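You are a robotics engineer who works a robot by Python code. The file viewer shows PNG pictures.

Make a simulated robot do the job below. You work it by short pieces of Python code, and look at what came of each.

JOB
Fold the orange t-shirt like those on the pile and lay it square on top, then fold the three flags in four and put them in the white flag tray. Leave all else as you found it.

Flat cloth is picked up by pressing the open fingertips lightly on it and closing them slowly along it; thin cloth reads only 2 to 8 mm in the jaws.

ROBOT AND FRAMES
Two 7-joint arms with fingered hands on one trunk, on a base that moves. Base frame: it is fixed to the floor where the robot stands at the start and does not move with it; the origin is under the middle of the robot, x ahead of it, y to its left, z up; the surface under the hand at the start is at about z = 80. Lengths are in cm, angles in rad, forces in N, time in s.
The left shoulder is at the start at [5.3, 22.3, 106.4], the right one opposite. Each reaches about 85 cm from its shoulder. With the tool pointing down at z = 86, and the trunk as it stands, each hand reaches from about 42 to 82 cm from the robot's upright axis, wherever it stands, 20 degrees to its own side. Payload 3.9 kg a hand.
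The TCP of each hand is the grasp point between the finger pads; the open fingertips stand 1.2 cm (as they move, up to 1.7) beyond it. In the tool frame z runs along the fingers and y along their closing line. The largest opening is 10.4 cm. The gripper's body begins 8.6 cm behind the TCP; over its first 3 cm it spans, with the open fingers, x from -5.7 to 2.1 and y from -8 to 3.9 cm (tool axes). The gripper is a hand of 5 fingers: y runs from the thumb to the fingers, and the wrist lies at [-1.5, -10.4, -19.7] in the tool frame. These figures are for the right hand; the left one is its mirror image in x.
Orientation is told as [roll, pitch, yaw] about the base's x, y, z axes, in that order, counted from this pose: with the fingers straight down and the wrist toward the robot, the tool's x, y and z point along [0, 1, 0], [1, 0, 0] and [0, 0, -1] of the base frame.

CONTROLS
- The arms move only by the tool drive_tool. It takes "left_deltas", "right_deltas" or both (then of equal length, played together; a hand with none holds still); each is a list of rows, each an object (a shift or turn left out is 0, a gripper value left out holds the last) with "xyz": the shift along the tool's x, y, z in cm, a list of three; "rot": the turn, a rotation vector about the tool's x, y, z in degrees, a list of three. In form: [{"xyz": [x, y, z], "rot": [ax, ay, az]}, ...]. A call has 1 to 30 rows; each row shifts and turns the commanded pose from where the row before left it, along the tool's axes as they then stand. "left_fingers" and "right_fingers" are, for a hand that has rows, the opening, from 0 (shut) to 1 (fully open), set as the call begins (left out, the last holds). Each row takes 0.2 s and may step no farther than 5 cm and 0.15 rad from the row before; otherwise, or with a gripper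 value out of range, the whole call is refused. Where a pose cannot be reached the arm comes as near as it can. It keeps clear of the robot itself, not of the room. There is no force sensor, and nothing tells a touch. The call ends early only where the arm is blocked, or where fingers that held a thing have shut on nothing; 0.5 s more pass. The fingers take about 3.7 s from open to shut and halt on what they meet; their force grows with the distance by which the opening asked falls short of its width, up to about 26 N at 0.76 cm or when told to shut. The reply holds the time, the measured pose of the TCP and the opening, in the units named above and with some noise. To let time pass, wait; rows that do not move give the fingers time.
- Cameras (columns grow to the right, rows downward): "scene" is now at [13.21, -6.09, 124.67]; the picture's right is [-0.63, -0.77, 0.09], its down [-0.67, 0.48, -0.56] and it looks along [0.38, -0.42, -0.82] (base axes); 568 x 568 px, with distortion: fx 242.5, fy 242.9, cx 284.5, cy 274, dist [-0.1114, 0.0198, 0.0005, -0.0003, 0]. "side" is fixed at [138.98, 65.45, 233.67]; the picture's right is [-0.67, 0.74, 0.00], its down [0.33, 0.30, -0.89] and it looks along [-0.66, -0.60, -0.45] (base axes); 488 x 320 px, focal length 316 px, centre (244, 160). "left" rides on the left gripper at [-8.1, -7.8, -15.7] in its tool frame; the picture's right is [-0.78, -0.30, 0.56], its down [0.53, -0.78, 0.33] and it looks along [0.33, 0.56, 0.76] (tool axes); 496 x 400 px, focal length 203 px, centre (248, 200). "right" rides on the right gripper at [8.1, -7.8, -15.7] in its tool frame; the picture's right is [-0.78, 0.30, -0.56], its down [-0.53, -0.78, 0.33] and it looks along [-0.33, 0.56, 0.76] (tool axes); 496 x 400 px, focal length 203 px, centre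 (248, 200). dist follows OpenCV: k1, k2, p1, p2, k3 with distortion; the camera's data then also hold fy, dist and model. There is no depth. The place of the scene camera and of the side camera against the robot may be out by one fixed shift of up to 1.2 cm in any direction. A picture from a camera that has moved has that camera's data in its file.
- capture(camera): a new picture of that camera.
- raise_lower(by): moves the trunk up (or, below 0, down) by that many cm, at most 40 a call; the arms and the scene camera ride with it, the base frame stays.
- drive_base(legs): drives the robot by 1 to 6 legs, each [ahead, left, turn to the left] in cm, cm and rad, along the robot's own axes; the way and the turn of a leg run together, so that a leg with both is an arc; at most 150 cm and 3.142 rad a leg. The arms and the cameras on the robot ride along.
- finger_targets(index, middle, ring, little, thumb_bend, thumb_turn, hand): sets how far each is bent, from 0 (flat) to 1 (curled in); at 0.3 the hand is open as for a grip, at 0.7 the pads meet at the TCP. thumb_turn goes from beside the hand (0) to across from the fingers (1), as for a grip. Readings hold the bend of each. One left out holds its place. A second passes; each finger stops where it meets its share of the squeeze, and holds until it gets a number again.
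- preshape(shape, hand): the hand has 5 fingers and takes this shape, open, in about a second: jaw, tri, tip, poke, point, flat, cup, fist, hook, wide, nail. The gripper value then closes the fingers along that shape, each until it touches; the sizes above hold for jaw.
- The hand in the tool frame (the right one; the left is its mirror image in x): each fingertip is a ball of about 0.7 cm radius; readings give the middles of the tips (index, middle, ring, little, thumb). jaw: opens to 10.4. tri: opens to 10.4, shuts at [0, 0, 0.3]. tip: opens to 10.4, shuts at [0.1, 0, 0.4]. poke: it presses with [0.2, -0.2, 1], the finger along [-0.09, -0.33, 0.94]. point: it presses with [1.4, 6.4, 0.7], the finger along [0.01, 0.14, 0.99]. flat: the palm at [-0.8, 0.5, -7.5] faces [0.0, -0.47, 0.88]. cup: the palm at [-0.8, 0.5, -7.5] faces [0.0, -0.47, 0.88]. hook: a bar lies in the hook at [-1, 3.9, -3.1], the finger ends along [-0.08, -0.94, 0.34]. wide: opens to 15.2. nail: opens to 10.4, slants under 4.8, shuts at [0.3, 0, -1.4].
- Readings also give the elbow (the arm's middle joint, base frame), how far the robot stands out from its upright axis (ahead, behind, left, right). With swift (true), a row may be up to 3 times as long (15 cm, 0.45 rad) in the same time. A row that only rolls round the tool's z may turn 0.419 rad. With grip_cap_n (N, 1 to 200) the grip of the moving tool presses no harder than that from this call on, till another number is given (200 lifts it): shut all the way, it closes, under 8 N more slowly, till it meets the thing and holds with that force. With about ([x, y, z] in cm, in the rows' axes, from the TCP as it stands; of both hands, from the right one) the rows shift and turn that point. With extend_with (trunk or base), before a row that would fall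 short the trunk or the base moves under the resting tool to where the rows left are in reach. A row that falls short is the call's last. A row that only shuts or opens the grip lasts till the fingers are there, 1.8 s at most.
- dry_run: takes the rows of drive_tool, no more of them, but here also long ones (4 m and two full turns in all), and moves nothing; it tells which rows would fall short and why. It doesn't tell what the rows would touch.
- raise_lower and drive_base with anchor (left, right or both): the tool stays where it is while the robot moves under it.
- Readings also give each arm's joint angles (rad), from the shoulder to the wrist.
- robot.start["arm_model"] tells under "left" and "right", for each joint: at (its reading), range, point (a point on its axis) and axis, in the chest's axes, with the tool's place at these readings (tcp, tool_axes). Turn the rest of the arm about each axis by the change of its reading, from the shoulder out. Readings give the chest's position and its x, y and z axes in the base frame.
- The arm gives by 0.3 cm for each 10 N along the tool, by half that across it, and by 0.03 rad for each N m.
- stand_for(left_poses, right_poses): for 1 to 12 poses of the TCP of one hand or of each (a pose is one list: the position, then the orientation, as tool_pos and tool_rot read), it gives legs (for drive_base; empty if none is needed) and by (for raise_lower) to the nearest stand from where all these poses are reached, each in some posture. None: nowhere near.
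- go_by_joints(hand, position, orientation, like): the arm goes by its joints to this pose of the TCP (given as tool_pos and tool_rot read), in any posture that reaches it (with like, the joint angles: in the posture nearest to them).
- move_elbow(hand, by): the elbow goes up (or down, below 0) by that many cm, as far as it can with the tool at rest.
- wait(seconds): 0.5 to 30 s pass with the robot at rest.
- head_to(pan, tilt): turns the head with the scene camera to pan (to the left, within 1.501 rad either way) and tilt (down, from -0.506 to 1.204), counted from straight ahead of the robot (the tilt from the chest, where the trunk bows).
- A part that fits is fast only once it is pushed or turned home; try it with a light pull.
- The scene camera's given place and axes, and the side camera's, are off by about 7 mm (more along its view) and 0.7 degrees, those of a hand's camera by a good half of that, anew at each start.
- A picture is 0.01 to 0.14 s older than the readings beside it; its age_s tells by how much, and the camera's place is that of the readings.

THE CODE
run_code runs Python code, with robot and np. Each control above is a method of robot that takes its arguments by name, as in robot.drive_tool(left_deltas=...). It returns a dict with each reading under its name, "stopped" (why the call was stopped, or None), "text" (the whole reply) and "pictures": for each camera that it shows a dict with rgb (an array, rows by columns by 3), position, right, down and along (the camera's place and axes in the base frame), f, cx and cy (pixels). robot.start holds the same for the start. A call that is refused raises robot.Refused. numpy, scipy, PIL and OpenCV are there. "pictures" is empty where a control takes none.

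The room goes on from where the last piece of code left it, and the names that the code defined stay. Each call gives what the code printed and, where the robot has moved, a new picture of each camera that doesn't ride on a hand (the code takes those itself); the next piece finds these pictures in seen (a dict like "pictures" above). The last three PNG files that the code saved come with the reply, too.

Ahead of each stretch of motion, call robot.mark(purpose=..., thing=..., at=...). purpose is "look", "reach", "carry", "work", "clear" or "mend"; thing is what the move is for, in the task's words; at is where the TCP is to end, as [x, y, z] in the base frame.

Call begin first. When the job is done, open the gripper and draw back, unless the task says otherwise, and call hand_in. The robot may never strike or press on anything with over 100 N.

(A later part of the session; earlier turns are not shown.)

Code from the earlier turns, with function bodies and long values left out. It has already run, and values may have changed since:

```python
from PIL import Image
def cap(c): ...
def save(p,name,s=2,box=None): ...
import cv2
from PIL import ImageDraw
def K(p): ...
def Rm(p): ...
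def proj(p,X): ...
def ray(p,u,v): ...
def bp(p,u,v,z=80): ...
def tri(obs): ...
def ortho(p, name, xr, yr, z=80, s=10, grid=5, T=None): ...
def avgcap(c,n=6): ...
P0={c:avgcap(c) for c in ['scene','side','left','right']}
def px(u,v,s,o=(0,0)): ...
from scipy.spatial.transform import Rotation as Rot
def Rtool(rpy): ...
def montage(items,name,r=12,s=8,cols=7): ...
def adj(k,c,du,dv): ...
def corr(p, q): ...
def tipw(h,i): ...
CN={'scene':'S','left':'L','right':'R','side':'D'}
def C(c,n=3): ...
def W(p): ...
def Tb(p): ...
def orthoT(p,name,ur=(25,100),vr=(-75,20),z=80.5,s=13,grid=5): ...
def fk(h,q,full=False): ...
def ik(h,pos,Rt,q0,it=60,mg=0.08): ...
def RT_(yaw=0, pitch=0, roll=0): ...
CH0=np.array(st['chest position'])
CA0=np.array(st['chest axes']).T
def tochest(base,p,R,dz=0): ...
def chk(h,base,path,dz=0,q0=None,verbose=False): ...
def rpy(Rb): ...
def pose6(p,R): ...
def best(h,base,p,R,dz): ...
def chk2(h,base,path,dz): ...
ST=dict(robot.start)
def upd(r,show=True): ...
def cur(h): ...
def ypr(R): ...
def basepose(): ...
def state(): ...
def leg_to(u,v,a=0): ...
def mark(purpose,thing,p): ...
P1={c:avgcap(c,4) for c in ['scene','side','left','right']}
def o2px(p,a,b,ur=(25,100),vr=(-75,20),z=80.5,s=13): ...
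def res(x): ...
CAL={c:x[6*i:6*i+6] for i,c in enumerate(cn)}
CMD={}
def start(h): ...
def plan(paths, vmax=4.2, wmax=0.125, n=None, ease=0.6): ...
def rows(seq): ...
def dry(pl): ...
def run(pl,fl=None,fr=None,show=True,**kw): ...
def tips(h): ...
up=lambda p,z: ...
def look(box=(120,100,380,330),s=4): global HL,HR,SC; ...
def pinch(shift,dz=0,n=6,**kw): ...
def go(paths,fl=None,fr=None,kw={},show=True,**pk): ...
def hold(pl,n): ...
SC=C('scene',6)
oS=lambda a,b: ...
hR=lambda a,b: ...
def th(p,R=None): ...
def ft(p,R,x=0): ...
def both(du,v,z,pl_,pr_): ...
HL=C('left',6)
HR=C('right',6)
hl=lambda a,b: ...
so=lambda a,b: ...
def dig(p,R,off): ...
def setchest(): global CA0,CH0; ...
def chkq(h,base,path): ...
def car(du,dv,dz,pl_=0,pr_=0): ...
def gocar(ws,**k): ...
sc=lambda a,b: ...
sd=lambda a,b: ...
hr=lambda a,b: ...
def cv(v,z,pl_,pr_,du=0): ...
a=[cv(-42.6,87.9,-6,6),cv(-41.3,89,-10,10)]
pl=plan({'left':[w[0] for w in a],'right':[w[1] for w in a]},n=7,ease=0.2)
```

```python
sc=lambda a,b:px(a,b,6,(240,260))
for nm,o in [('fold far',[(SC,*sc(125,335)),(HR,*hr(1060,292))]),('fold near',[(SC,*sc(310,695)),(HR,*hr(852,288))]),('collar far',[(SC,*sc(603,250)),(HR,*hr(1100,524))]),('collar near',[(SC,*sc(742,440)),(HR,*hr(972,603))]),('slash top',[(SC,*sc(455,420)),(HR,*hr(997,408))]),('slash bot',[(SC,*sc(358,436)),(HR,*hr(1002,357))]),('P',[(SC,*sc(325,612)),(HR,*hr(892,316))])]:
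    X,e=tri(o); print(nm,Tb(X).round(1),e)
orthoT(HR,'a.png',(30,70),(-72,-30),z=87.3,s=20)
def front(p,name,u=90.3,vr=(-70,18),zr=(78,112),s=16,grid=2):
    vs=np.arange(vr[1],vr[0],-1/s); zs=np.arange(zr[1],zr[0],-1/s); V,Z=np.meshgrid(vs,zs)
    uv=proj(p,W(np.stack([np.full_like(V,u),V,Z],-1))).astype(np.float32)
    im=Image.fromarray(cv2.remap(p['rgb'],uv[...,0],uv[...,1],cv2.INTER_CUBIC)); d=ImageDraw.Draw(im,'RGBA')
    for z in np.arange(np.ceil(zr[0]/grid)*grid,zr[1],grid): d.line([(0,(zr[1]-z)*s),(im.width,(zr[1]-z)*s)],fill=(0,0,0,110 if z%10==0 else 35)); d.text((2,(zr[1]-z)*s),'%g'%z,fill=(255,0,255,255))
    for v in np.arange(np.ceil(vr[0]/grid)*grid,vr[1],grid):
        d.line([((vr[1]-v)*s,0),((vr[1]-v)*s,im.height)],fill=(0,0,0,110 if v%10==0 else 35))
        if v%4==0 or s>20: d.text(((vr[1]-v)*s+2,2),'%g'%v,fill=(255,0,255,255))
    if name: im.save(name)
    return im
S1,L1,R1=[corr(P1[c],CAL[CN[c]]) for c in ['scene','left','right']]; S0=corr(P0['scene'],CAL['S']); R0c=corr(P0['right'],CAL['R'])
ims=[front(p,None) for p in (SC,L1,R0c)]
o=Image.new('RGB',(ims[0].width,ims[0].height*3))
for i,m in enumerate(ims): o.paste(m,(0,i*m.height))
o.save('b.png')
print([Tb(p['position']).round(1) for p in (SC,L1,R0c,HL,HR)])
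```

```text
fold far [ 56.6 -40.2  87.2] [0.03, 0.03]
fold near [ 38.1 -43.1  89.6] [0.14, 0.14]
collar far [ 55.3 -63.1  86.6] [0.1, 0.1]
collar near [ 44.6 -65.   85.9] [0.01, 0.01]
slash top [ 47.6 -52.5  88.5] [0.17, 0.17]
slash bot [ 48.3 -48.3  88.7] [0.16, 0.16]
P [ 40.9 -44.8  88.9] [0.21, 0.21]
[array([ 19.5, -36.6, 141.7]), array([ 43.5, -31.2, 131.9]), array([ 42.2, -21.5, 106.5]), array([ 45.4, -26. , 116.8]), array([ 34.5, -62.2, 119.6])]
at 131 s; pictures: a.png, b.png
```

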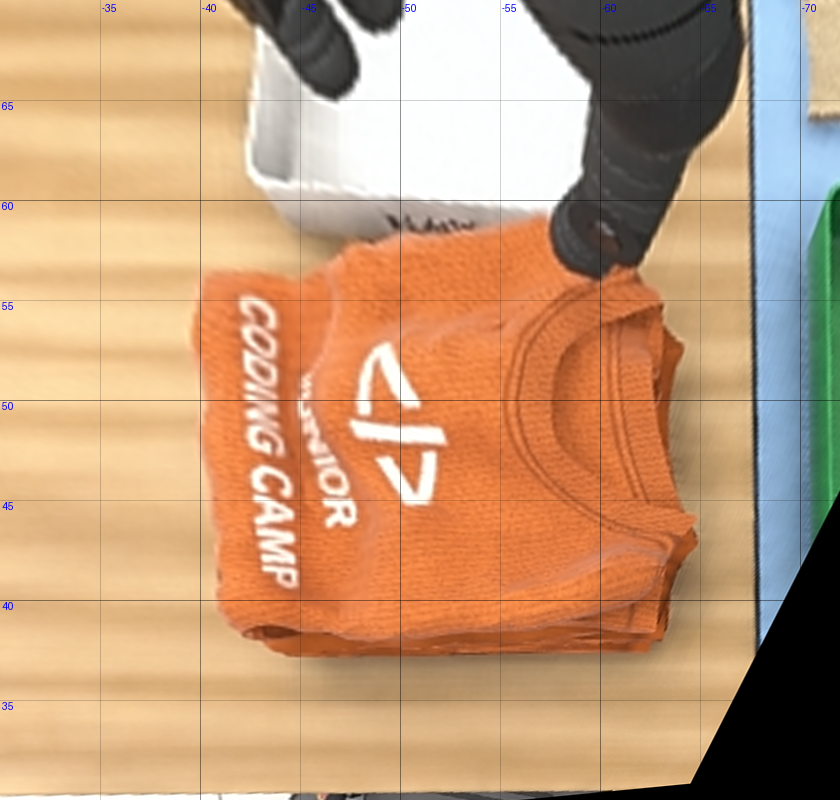

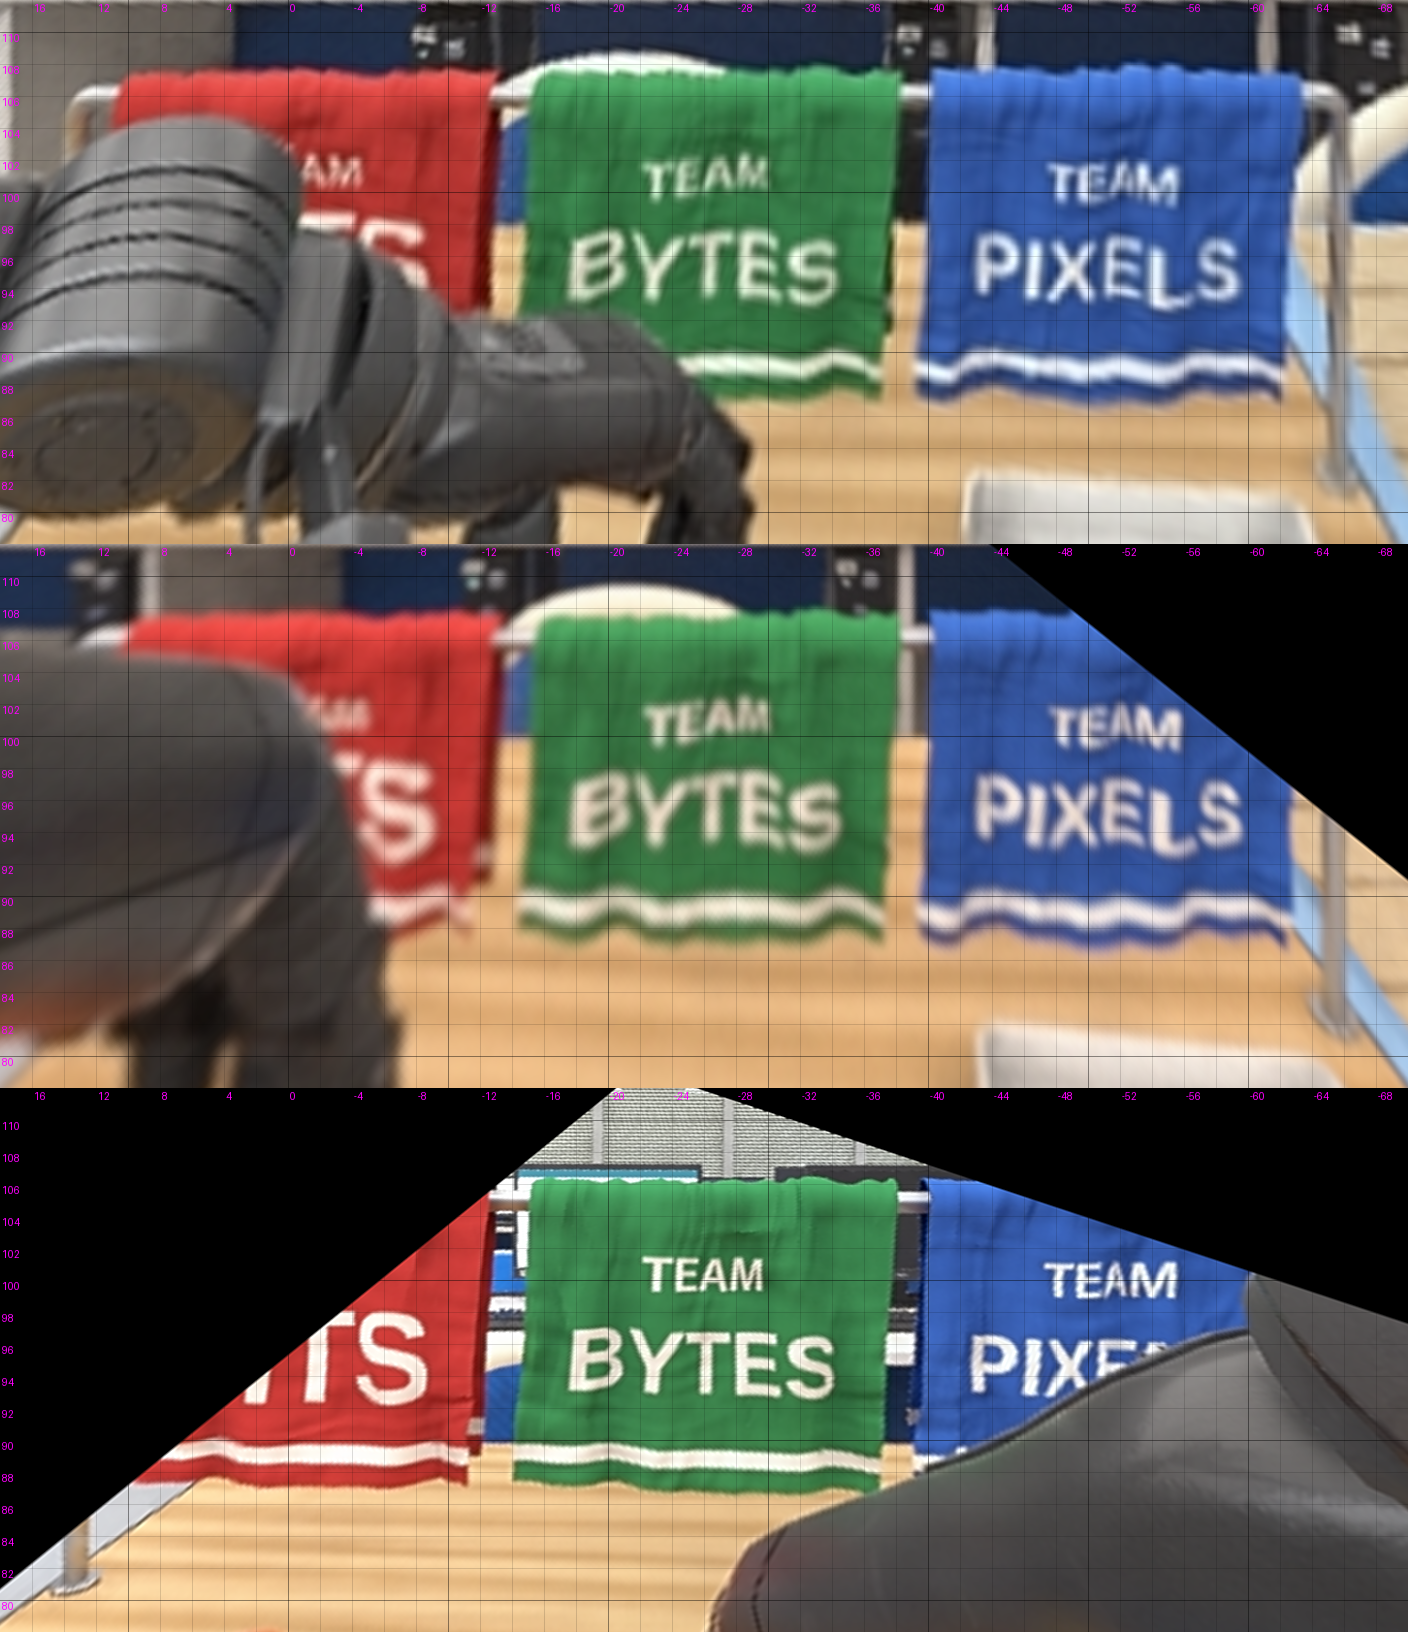

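```python
SD=C('side',6)
im=Image.fromarray(SD['rgb']).crop((220,150,350,320)).resize((1040,1360),Image.LANCZOS); d=ImageDraw.Draw(im)
b=basepose()
for z in range(20,130,10):
    for du,c in [(0,'blue'),(10,'lime'),(17,'red')]:
        u,v=(proj(SD,W([b[0]+du*np.cos(b[2]),b[1]+du*np.sin(b[2]),z]))+0.5-[220,150])*8; d.ellipse([u-3,v-3,u+3,v+3],fill=c)
        if du==0: d.text((u+5,v),str(z),fill='blue')
im.save('a.png')
setchest(); CHu,CAu=CH0.copy(),CA0.copy()
def setdz(dz):
    global CH0,CA0
    f=-dz/15.4; CH0=CHu+np.array([3.8*f,0,dz]); CA0=Rot.from_euler('y',0.138*f).as_matrix()@CAu
def chkb(h,base,path): return max(chk2(h,base,[a],0) for a in path)
def railp(vc,pitch=-30): return [([92,vc+7.3,105.3],RT_(-18,pitch))],[([92,vc-7.3,105.3],RT_(18,pitch))]
trayL=[([68,-55,83],RT_(-93,0,20))]; trayR=[([79.5,-55.5,83],RT_(87,0,-20))]
print(trayL[0][1][:,2],trayR[0][1][:,2])
for dz in (0,-8):
    setdz(dz)
    for base in [(12,-34,-0.19),(15,-34,-0.19),(15,-36,-0.1),(15,-38,0),(17,-36,-0.1)]:
        print(dz,base,'blue',[chkb(h,base,p) for h,p in zip(['left','right'],railp(-51.7))],'green',[chkb(h,base,p) for h,p in zip(['left','right'],railp(-26.7))],'tray',chkb('left',base,trayL),chkb('right',base,trayR))
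setdz(0)
```

```text
[ 0.34155142 -0.01789995 -0.93969262] [ 0.34155142 -0.01789995 -0.93969262]
0 (12, -34, -0.19) blue [0.0, 4.5] green [0.0, 5.0] tray 0.0 5.9
0 (15, -34, -0.19) blue [0.0, 0.5] green [0.0, 1.6] tray 0.0 2.8
0 (15, -36, -0.1) blue [0.0, 0.0] green [0.0, 0.0] tray 0.0 0.4
0 (15, -38, 0) blue [0.0, 0.0] green [0.0, 0.0] tray 0.0 0.0
0 (17, -36, -0.1) blue [0.0, 0.0] green [0.0, 0.0] tray 0.0 0.0
-8 (12, -34, -0.19) blue [0.0, 1.5] green [0.0, 2.8] tray 0.0 1.6
-8 (15, -34, -0.19) blue [0.0, 0.0] green [0.0, 0.0] tray 0.0 0.0
-8 (15, -36, -0.1) blue [0.0, 0.0] green [0.0, 0.0] tray 0.0 0.0
-8 (15, -38, 0) blue [0.0, 0.0] green [0.0, 0.0] tray 0.0 0.0
-8 (17, -36, -0.1) blue [0.0, 0.0] green [0.0, 0.0] tray 0.0 0.0
at 131 s; pictures: a.png
```

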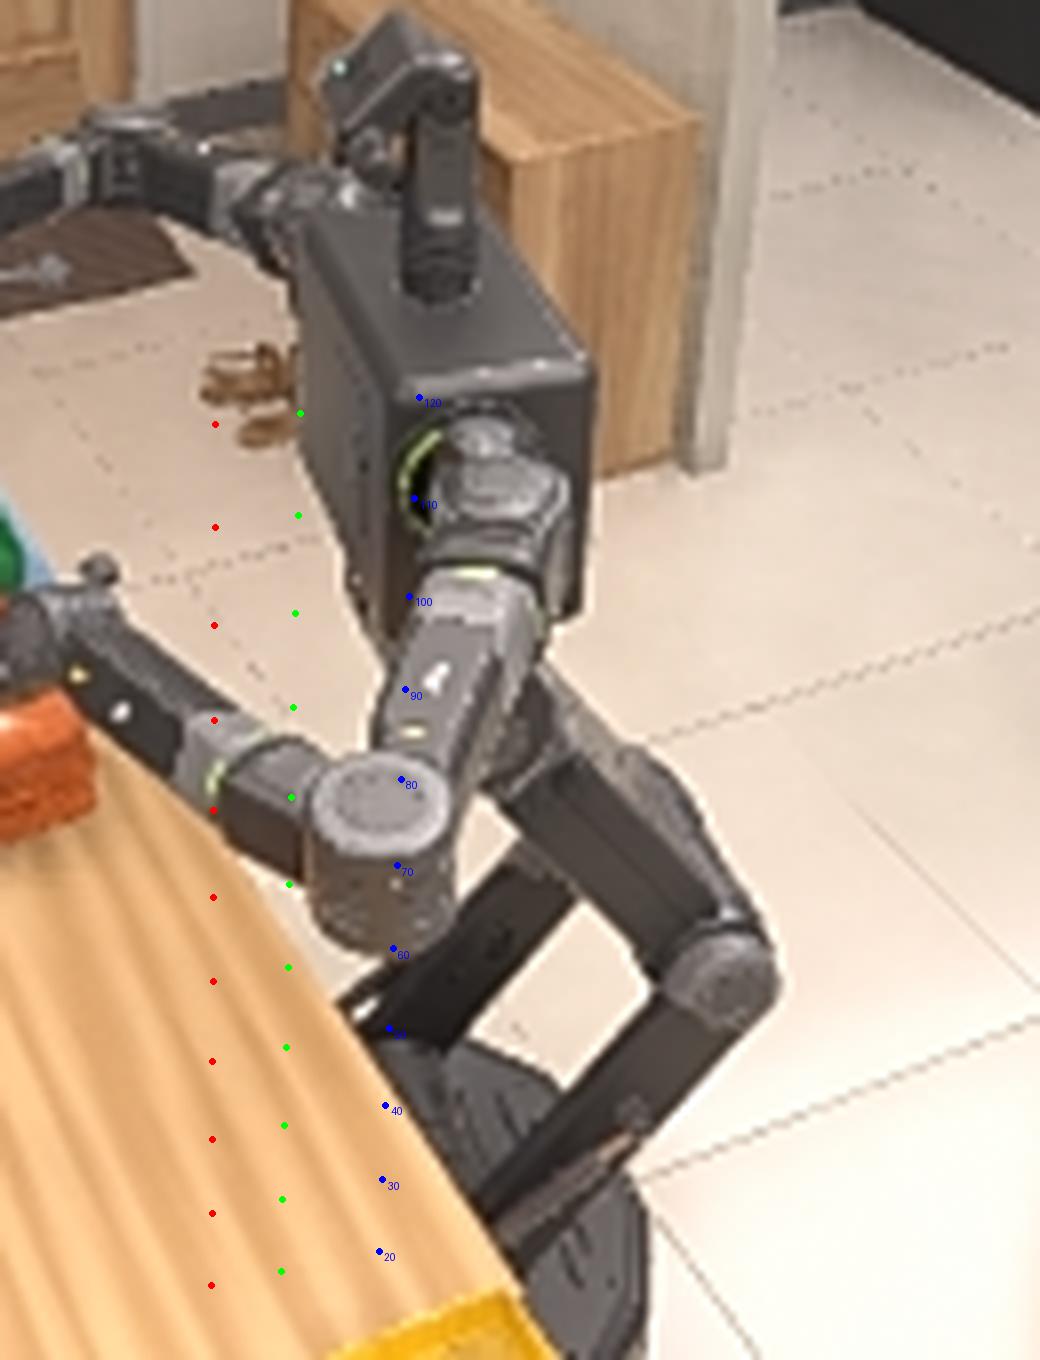

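```python
RAIL=np.array([92.0,0,105.2])
def railpose(vc,back=0,pitch=-28,hw=8.0,yaw=15):
    out={}
    for h,sg in [('left',1),('right',-1)]:
        R=RT_(-sg*yaw,pitch); out[h]=(RAIL+[0,vc+sg*hw,0]-(0.2+back)*R[:,2],R)
    return out
vc=-51.7
mark('reach','blue flag',railpose(vc)['right'][0])
r=upd(robot.drive_base(legs=[leg_to(19,-33,-0.1)])); CMD.clear()
a=railpose(vc,5.5); b_=railpose(vc,12)
go({h:[(b_[h][0]+[-3,0,-1],b_[h][1]),a[h]] for h in a},0.45,0.45,vmax=4,kw=dict(grip_cap_n=5))
look((60,40,440,400),2.7)
print(Tb(HL['position']),Tb(HR['position']))
```

```text
left [ 64.41 -23.49 102.91] ypr [-44.9  -9.8  -0.1] open 4.56 q [ 1.5   1.07 -1.54  2.17  1.1  -0.83  0.58] elbow [ 43.  15. 121.]
right [ 56.11 -54.38 105.84] ypr [ 60.2 -10.    0.2] open 4.72 q [ 1.1   1.18 -0.97  2.12  1.74 -1.   -0.32] elbow [ 28. -86. 117.]
base [ 18.866 -33.466  -0.097] chest [ 16.6 -32.9 122.5] bow -0.014 travel [-33.9, 5.3] t 132.2
left err [-0.15 -0.01  0.18] rot err [ 0.2 -0.1  0.1]
right err [-0.12 -0.04  0.15] rot err [ 0. -0. -0.]
left [ 89.26 -43.02 110.41] ypr [-15.  -28.1   0.2] open 4.56 q [ 1.55  0.17 -1.49  1.14  0.54 -0.93  1.13] elbow [ 55. -11. 122.]
right [ 89.29 -60.43 110.38] ypr [ 15. -28.   0.] open 4.72 q [ 1.31  0.59 -1.02  1.17  1.05 -0.71  0.15] elbow [ 43. -75. 116.]
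base [ 18.843 -33.465  -0.097] chest [ 16.5 -33.1 122.6] bow -0.0137 travel [-33.9, 5.3] t 135.6
[ 74.0076608  -47.44615393 120.46834602] [ 73.7879774  -56.33529973 120.20350205]
at 136 s; pictures: scene, side, hands.png
```

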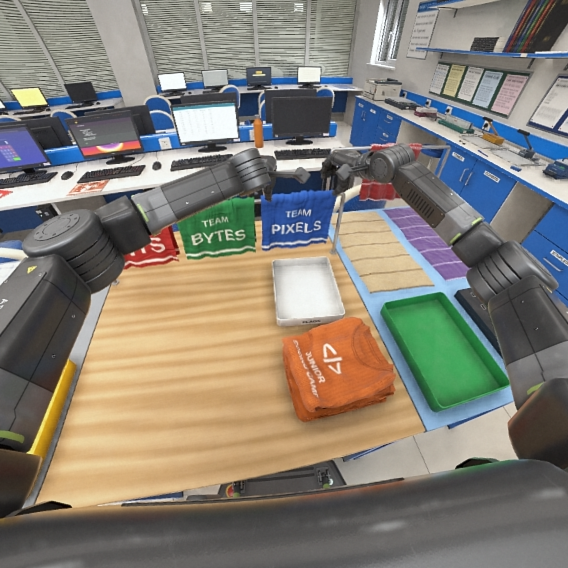

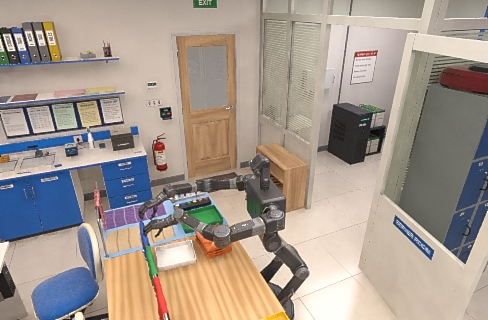

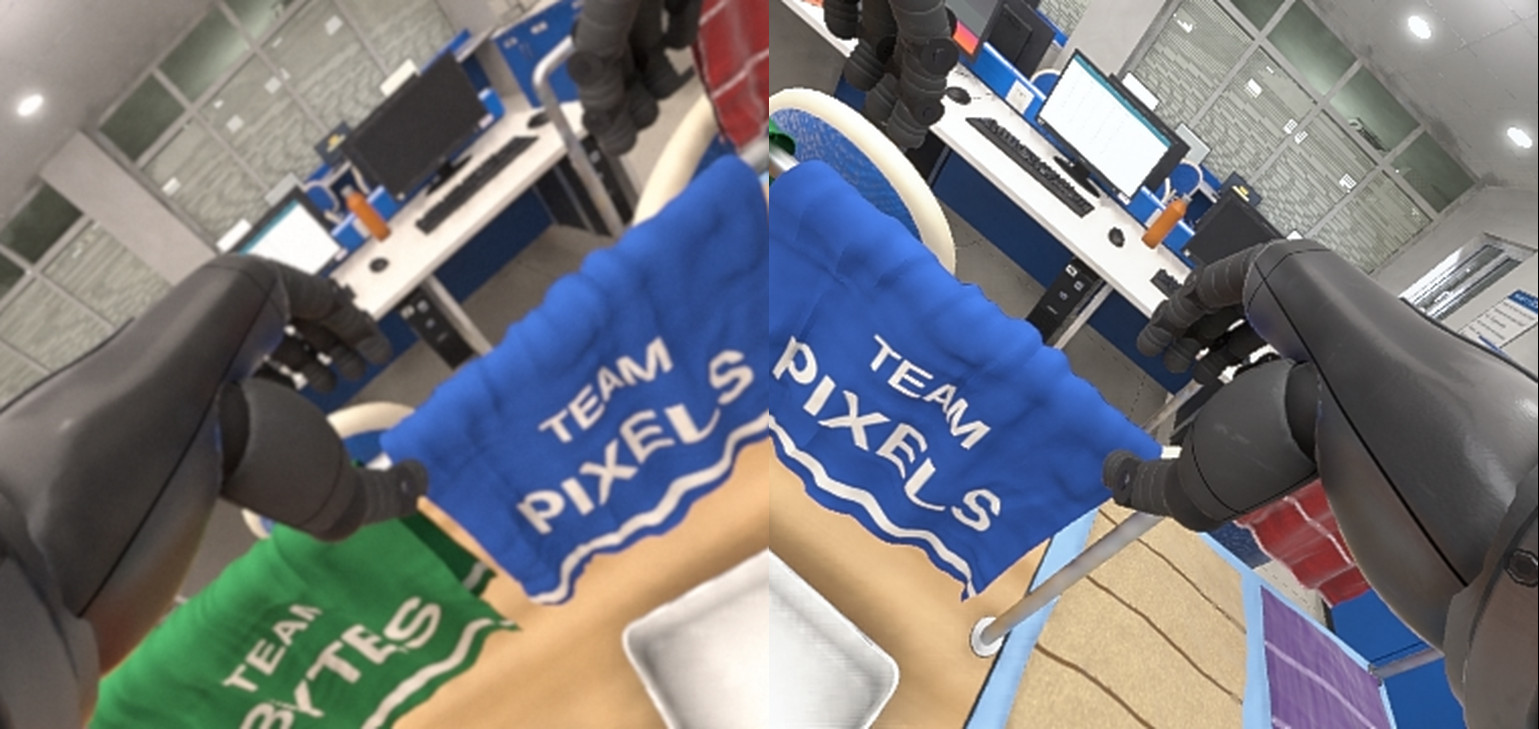

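```python
HL=C('left',5);HR=C('right',5)
ims=[front(p,None,u=92,vr=(-69,-35),zr=(99,110),s=40,grid=1) for p in (HL,HR,R0c)]
o=Image.new('RGB',(ims[0].width,ims[0].height*3))
for i,m in enumerate(ims): o.paste(m,(0,i*m.height))
o.save('a.png')
print(Tb(bp(HR,*px(986-769,637,769/380,(60,40)),80.5)))
```

```text
[ 92.31816368 -66.73001686  80.5       ]
at 136 s; pictures: a.png
```

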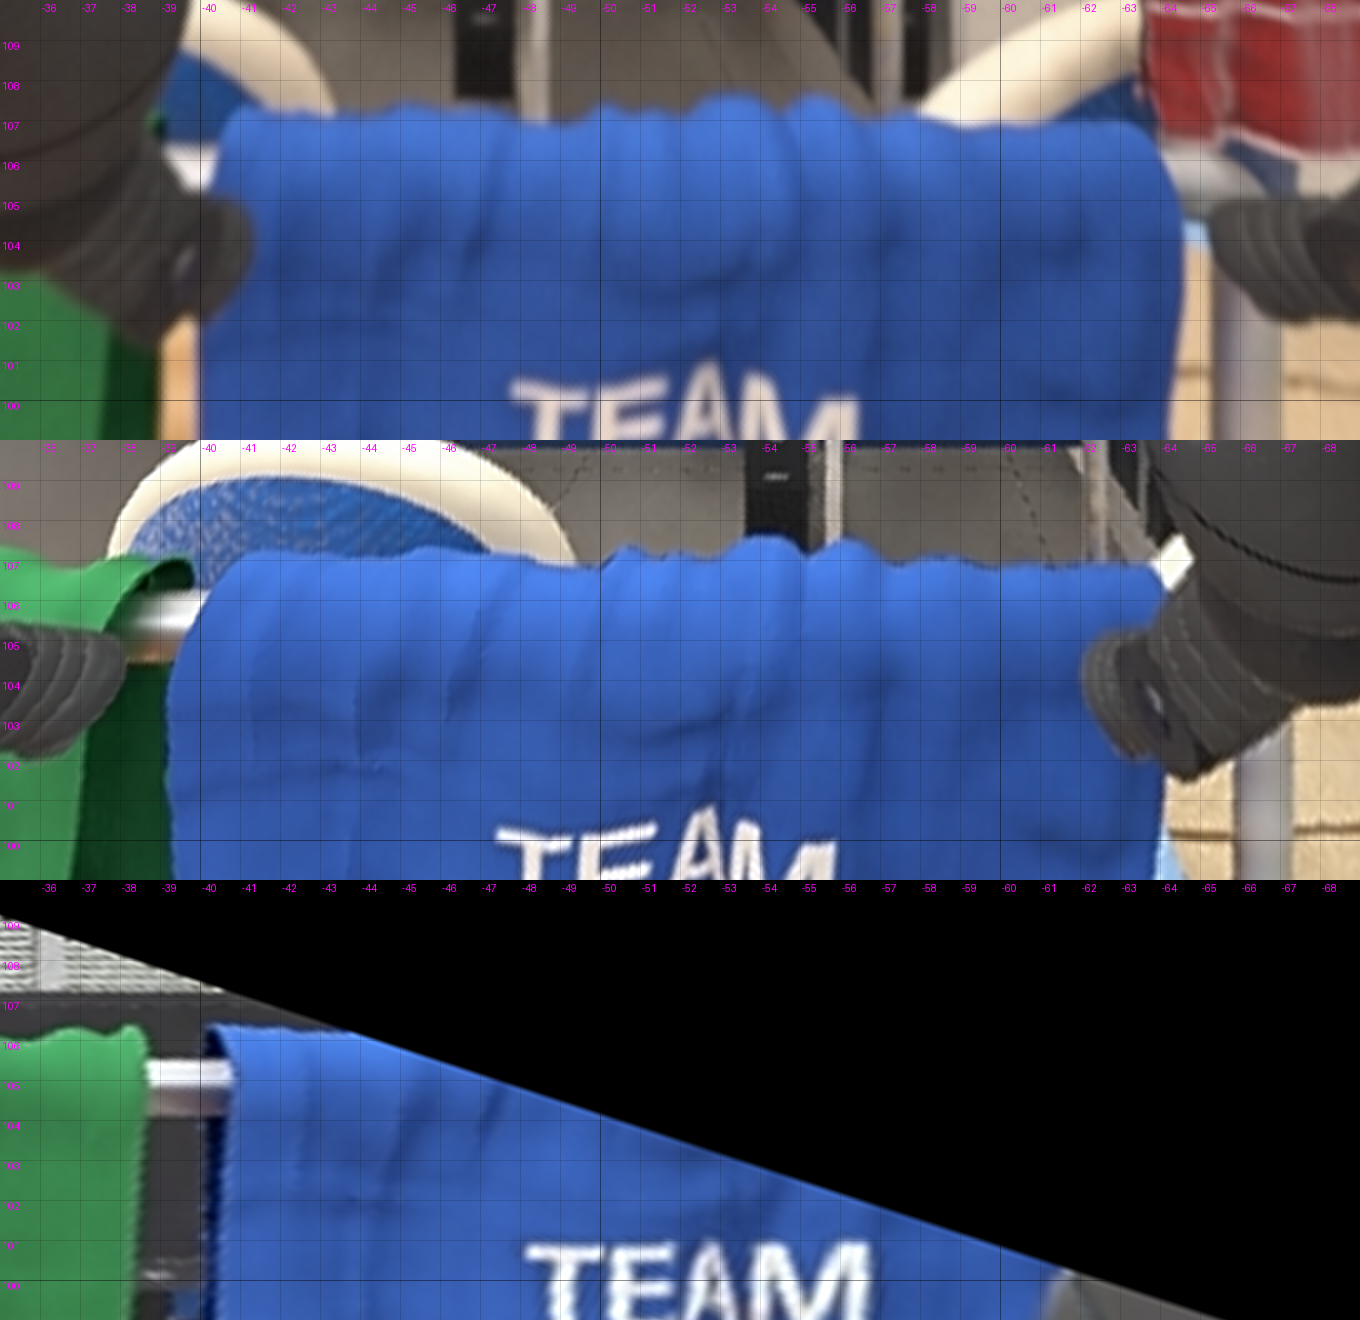

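```python
RAIL=np.array([92.5,0,104.9]); vc=-52.1
a=railpose(vc,0); b_=railpose(vc,3)
go({h:[b_[h],a[h]] for h in a},vmax=1.4,ease=0.9)
look()
```

```text
left err [-0.1  -0.03  0.15] rot err [ 0.2 -0.1  0.1]
right err [-0.19 -0.02  0.18] rot err [-0.1 -0.  -0.1]
left [ 92.31 -44.1  105.23] ypr [-15.  -28.1   0.2] open 4.56 q [ 1.48  0.06 -1.53  0.89  0.5  -0.76  1.13] elbow [ 55. -15. 119.]
right [ 92.22 -60.14 105.26] ypr [ 15.  -28.   -0.1] open 4.72 q [ 1.27  0.49 -1.02  0.96  1.11 -0.59  0.  ] elbow [ 45. -72. 114.]
base [ 18.843 -33.465  -0.097] chest [ 16.6 -33.1 122.4] bow -0.0143 travel [-33.9, 5.3] t 137.9
at 138 s; pictures: scene, side, hands.png
```

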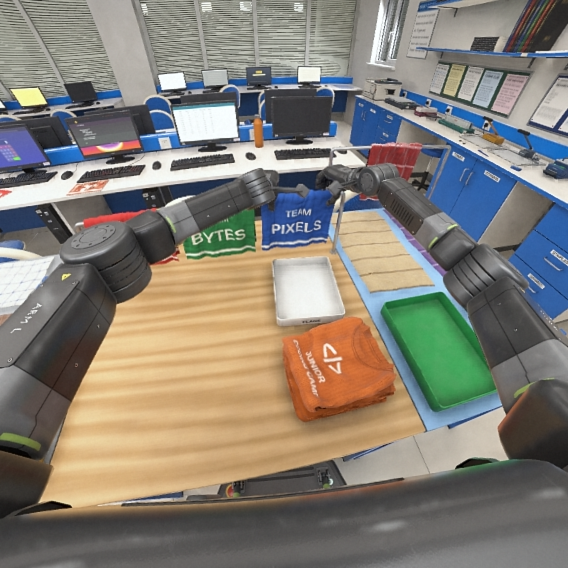

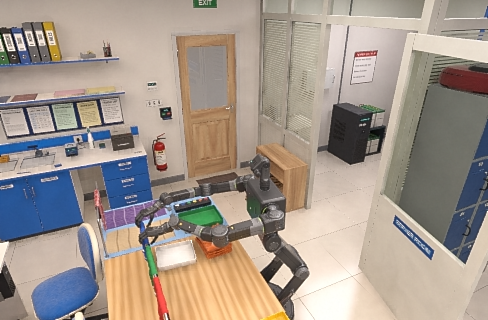

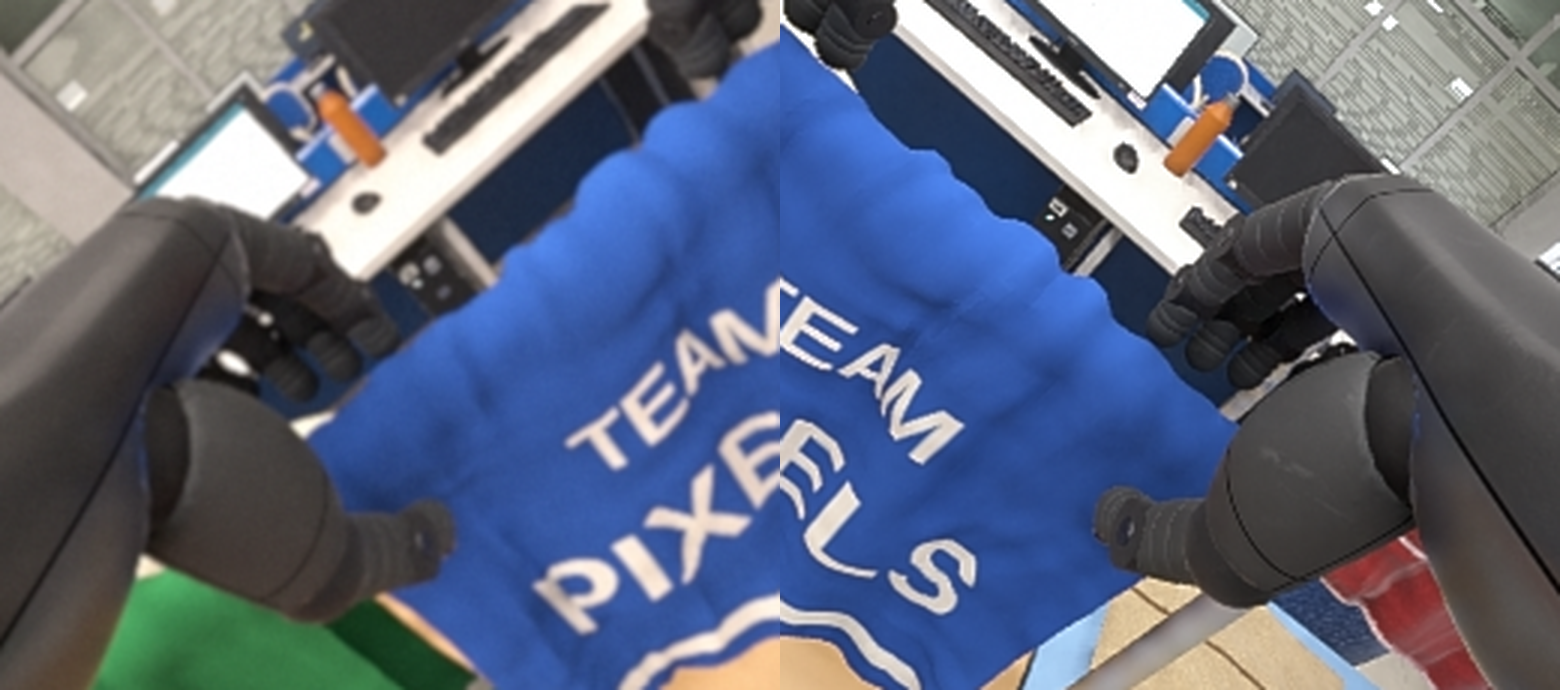

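```python
mark('carry','blue flag',railpose(vc)['right'][0])
a=railpose(vc,-0.45)
run({h:[start(h)]+[a[h]]*8 for h in a},0,0,grip_cap_n=5)
for h in['left','right']: print(ST[h+'_fingertips'],tips(h).round(1).tolist())
look()
```

```text
left err [0.08 0.05 0.12] rot err [ 0.2 -0.1  0.1]
right err [ 0.06 -0.    0.26] rot err [-0.1 -0.1  0. ]
left [ 92.69 -44.09 104.8 ] ypr [-15.  -28.1   0.2] open 0.49 q [ 1.48  0.05 -1.53  0.88  0.5  -0.75  1.13] elbow [ 55. -15. 119.]
right [ 92.67 -60.07 104.94] ypr [ 15.1 -28.1  -0.1] open 0.7 q [ 1.27  0.48 -1.02  0.95  1.12 -0.58 -0.02] elbow [ 45. -72. 114.]
base [ 18.857 -33.47   -0.097] chest [ 16.8 -33.1 122.4] bow -0.0161 travel [-33.9, 5.3] t 139.9
[[-0.58, 1.49, 0.51], [1.14, 0.82, 0.52], [2.81, 0.75, 0.09], [4.3, 0.47, -1.21], [0.05, -1.35, 0.2]] [[94.0, -45.0, 105.0], [93.9, -43.2, 104.7], [94.1, -41.6, 105.1], [93.6, -39.9, 106.1], [91.6, -43.8, 104.0]]
[[0.65, 1.55, 0.48], [-1.11, 1.12, 0.57], [-2.74, 0.86, 0.18], [-4.28, 0.7, -1.24], [0.11, -1.45, 0.44]] [[94.0, -59.0, 105.2], [94.2, -60.8, 105.0], [94.2, -62.5, 105.2], [93.8, -64.2, 106.4], [91.6, -60.2, 103.9]]
at 140 s; pictures: scene, side, hands.png
```

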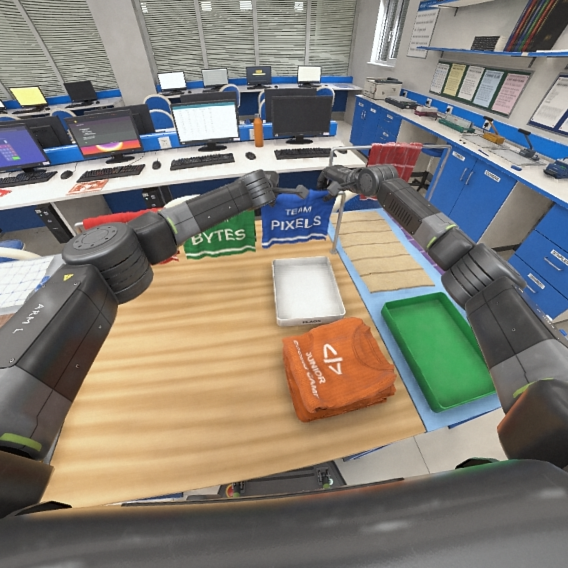

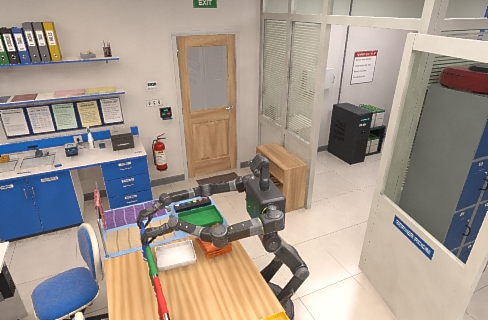

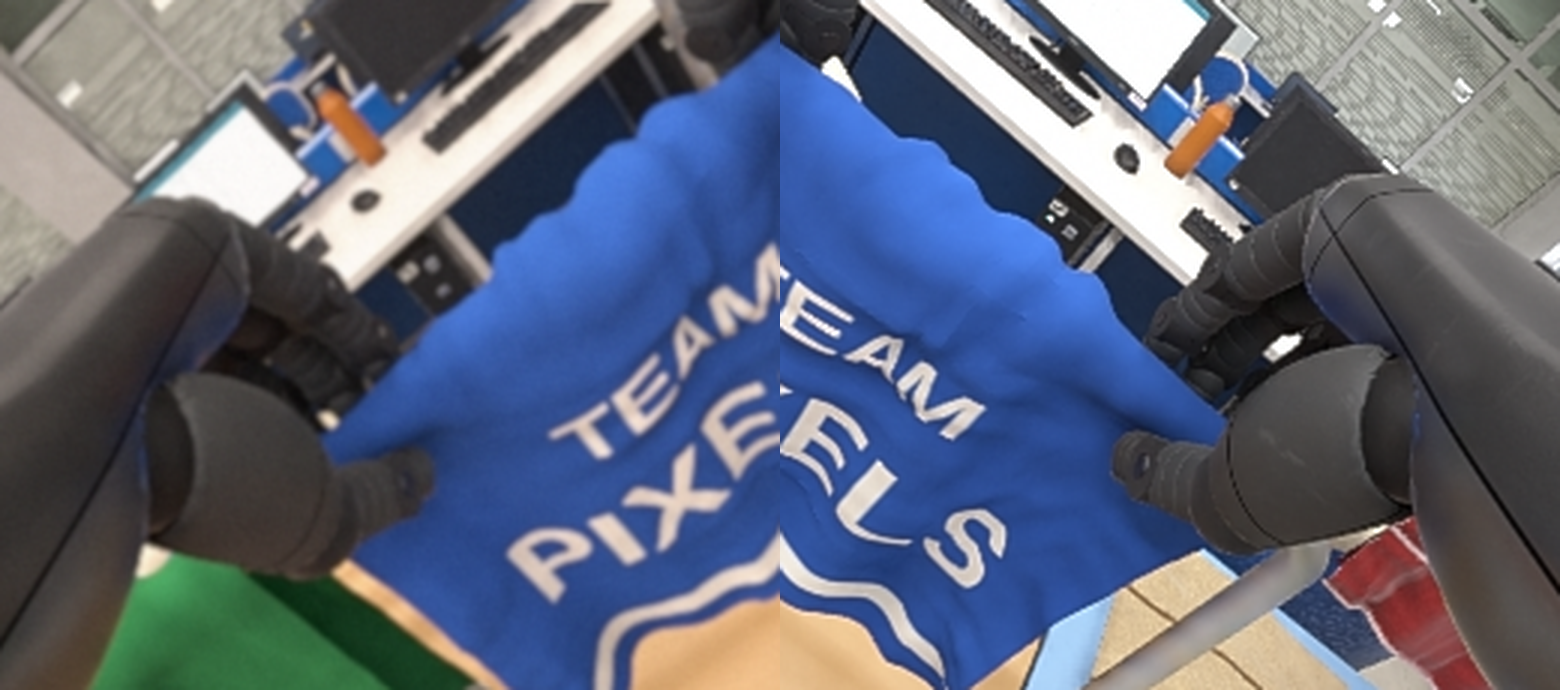

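```python
a=railpose(vc,2.6)
r=run(plan({h:[a[h]] for h in a},n=14,ease=0.0))
print(r['text'].split('clock')[0])
for h in['left','right']: print(ST[h+'_fingertips'])
look()
```

```text
left err [-0.17 -0.07  0.19] rot err [ 0.1 -0.1  0. ]
right err [-0.21  0.01  0.19] rot err [-0.1 -0.  -0.1]
left [ 91.06 -43.83 107.56] ypr [-15.  -28.1   0.1] open 0.3 q [ 1.51  0.1  -1.5   1.    0.51 -0.84  1.13] elbow [ 55. -13. 120.]
right [ 91.02 -60.43 107.56] ypr [ 15.  -28.   -0.1] open 0.68 q [ 1.29  0.54 -1.03  1.06  1.09 -0.63  0.07] elbow [ 44. -74. 115.]
base [ 18.852 -33.461  -0.097] chest [ 16.5 -33.1 122.5] bow -0.0139 travel [-33.9, 5.3] t 144.7

[[-0.56, 0.74, 0.35], [1.07, 0.39, 0.37], [2.75, 0.14, 0.05], [4.29, 0.25, -1.33], [-0.14, -0.78, 0.19]]
[[0.59, 0.98, 0.28], [-1.07, 0.58, 0.3], [-2.73, 0.49, 0.06], [-4.17, 0.6, -1.2], [0.21, -0.68, 0.09]]
at 145 s; pictures: scene, side, hands.png
```

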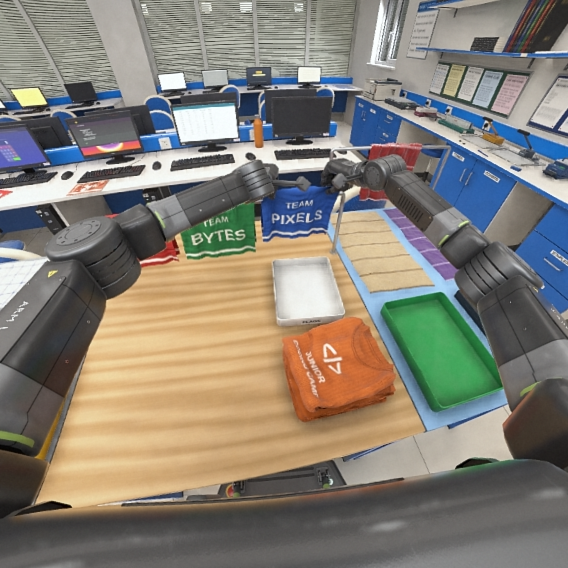

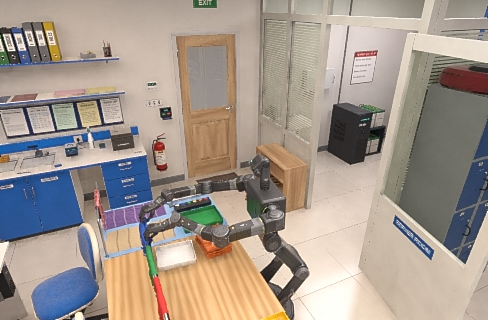

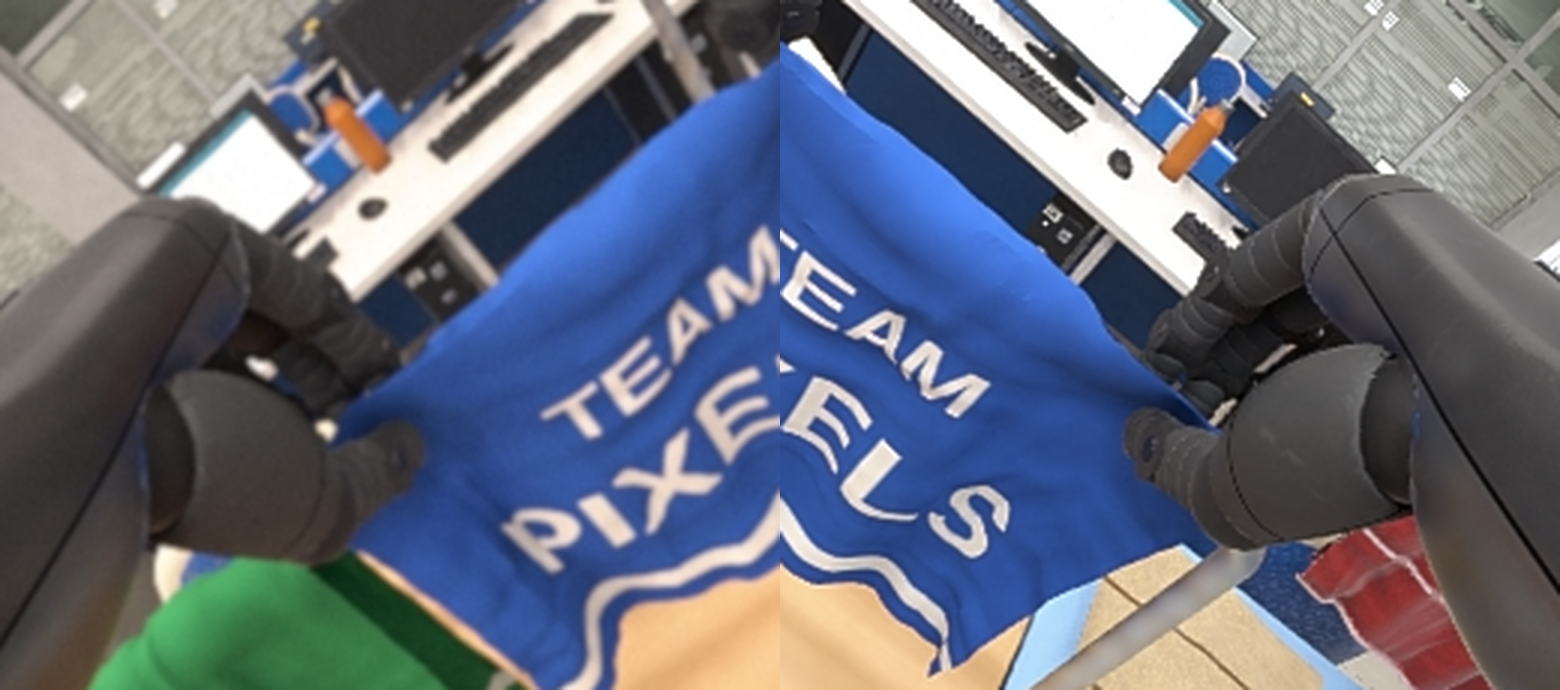

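```python
def two(u,v,z,pitch=-28,hw=8.2,yaw=15): return ([u,v+hw,z],RT_(-yaw,pitch)),([u,v-hw,z],RT_(yaw,pitch))
mark('carry','blue flag',[59,-30,83])
gocar([two(87.5,vc,113.5),two(79,vc,116.5,-25),two(74.5,vc+5,114,-22),two(76,-31,106,-18),two(78,-22,101.5,-15)],vmax=3.0,ease=0.8,kw=dict(grip_cap_n=8))
look((20,40,480,400),2.2)
save(C('side',4),'a.png',9,(130,210,250,320)); save(SC,'b.png',5,(110,200,330,380))
```

```text
left err [-0.23  0.01  0.22] rot err [-0.2 -0.3  0. ]
right err [-0.13 -0.01  0.16] rot err [-0.1 -0.2 -0.1]
left [ 77.77 -13.79 101.72] ypr [-15.  -15.3  -0.1] open 0.24 q [ 1.44  1.04 -1.53  1.86  0.78 -0.85  0.95] elbow [ 43.  14. 120.]
right [ 77.87 -30.21 101.66] ypr [ 15.  -15.1  -0.1] open 0.65 q [ 1.24  0.14 -1.25  1.46  0.5  -1.18  0.92] elbow [ 48. -61. 112.]
base [ 18.843 -33.465  -0.097] chest [ 16.4 -32.7 122.6] bow -0.0127 travel [-33.9, 5.3] t 151.2
at 151 s; pictures: scene, side, hands.png, a.png, b.png
```

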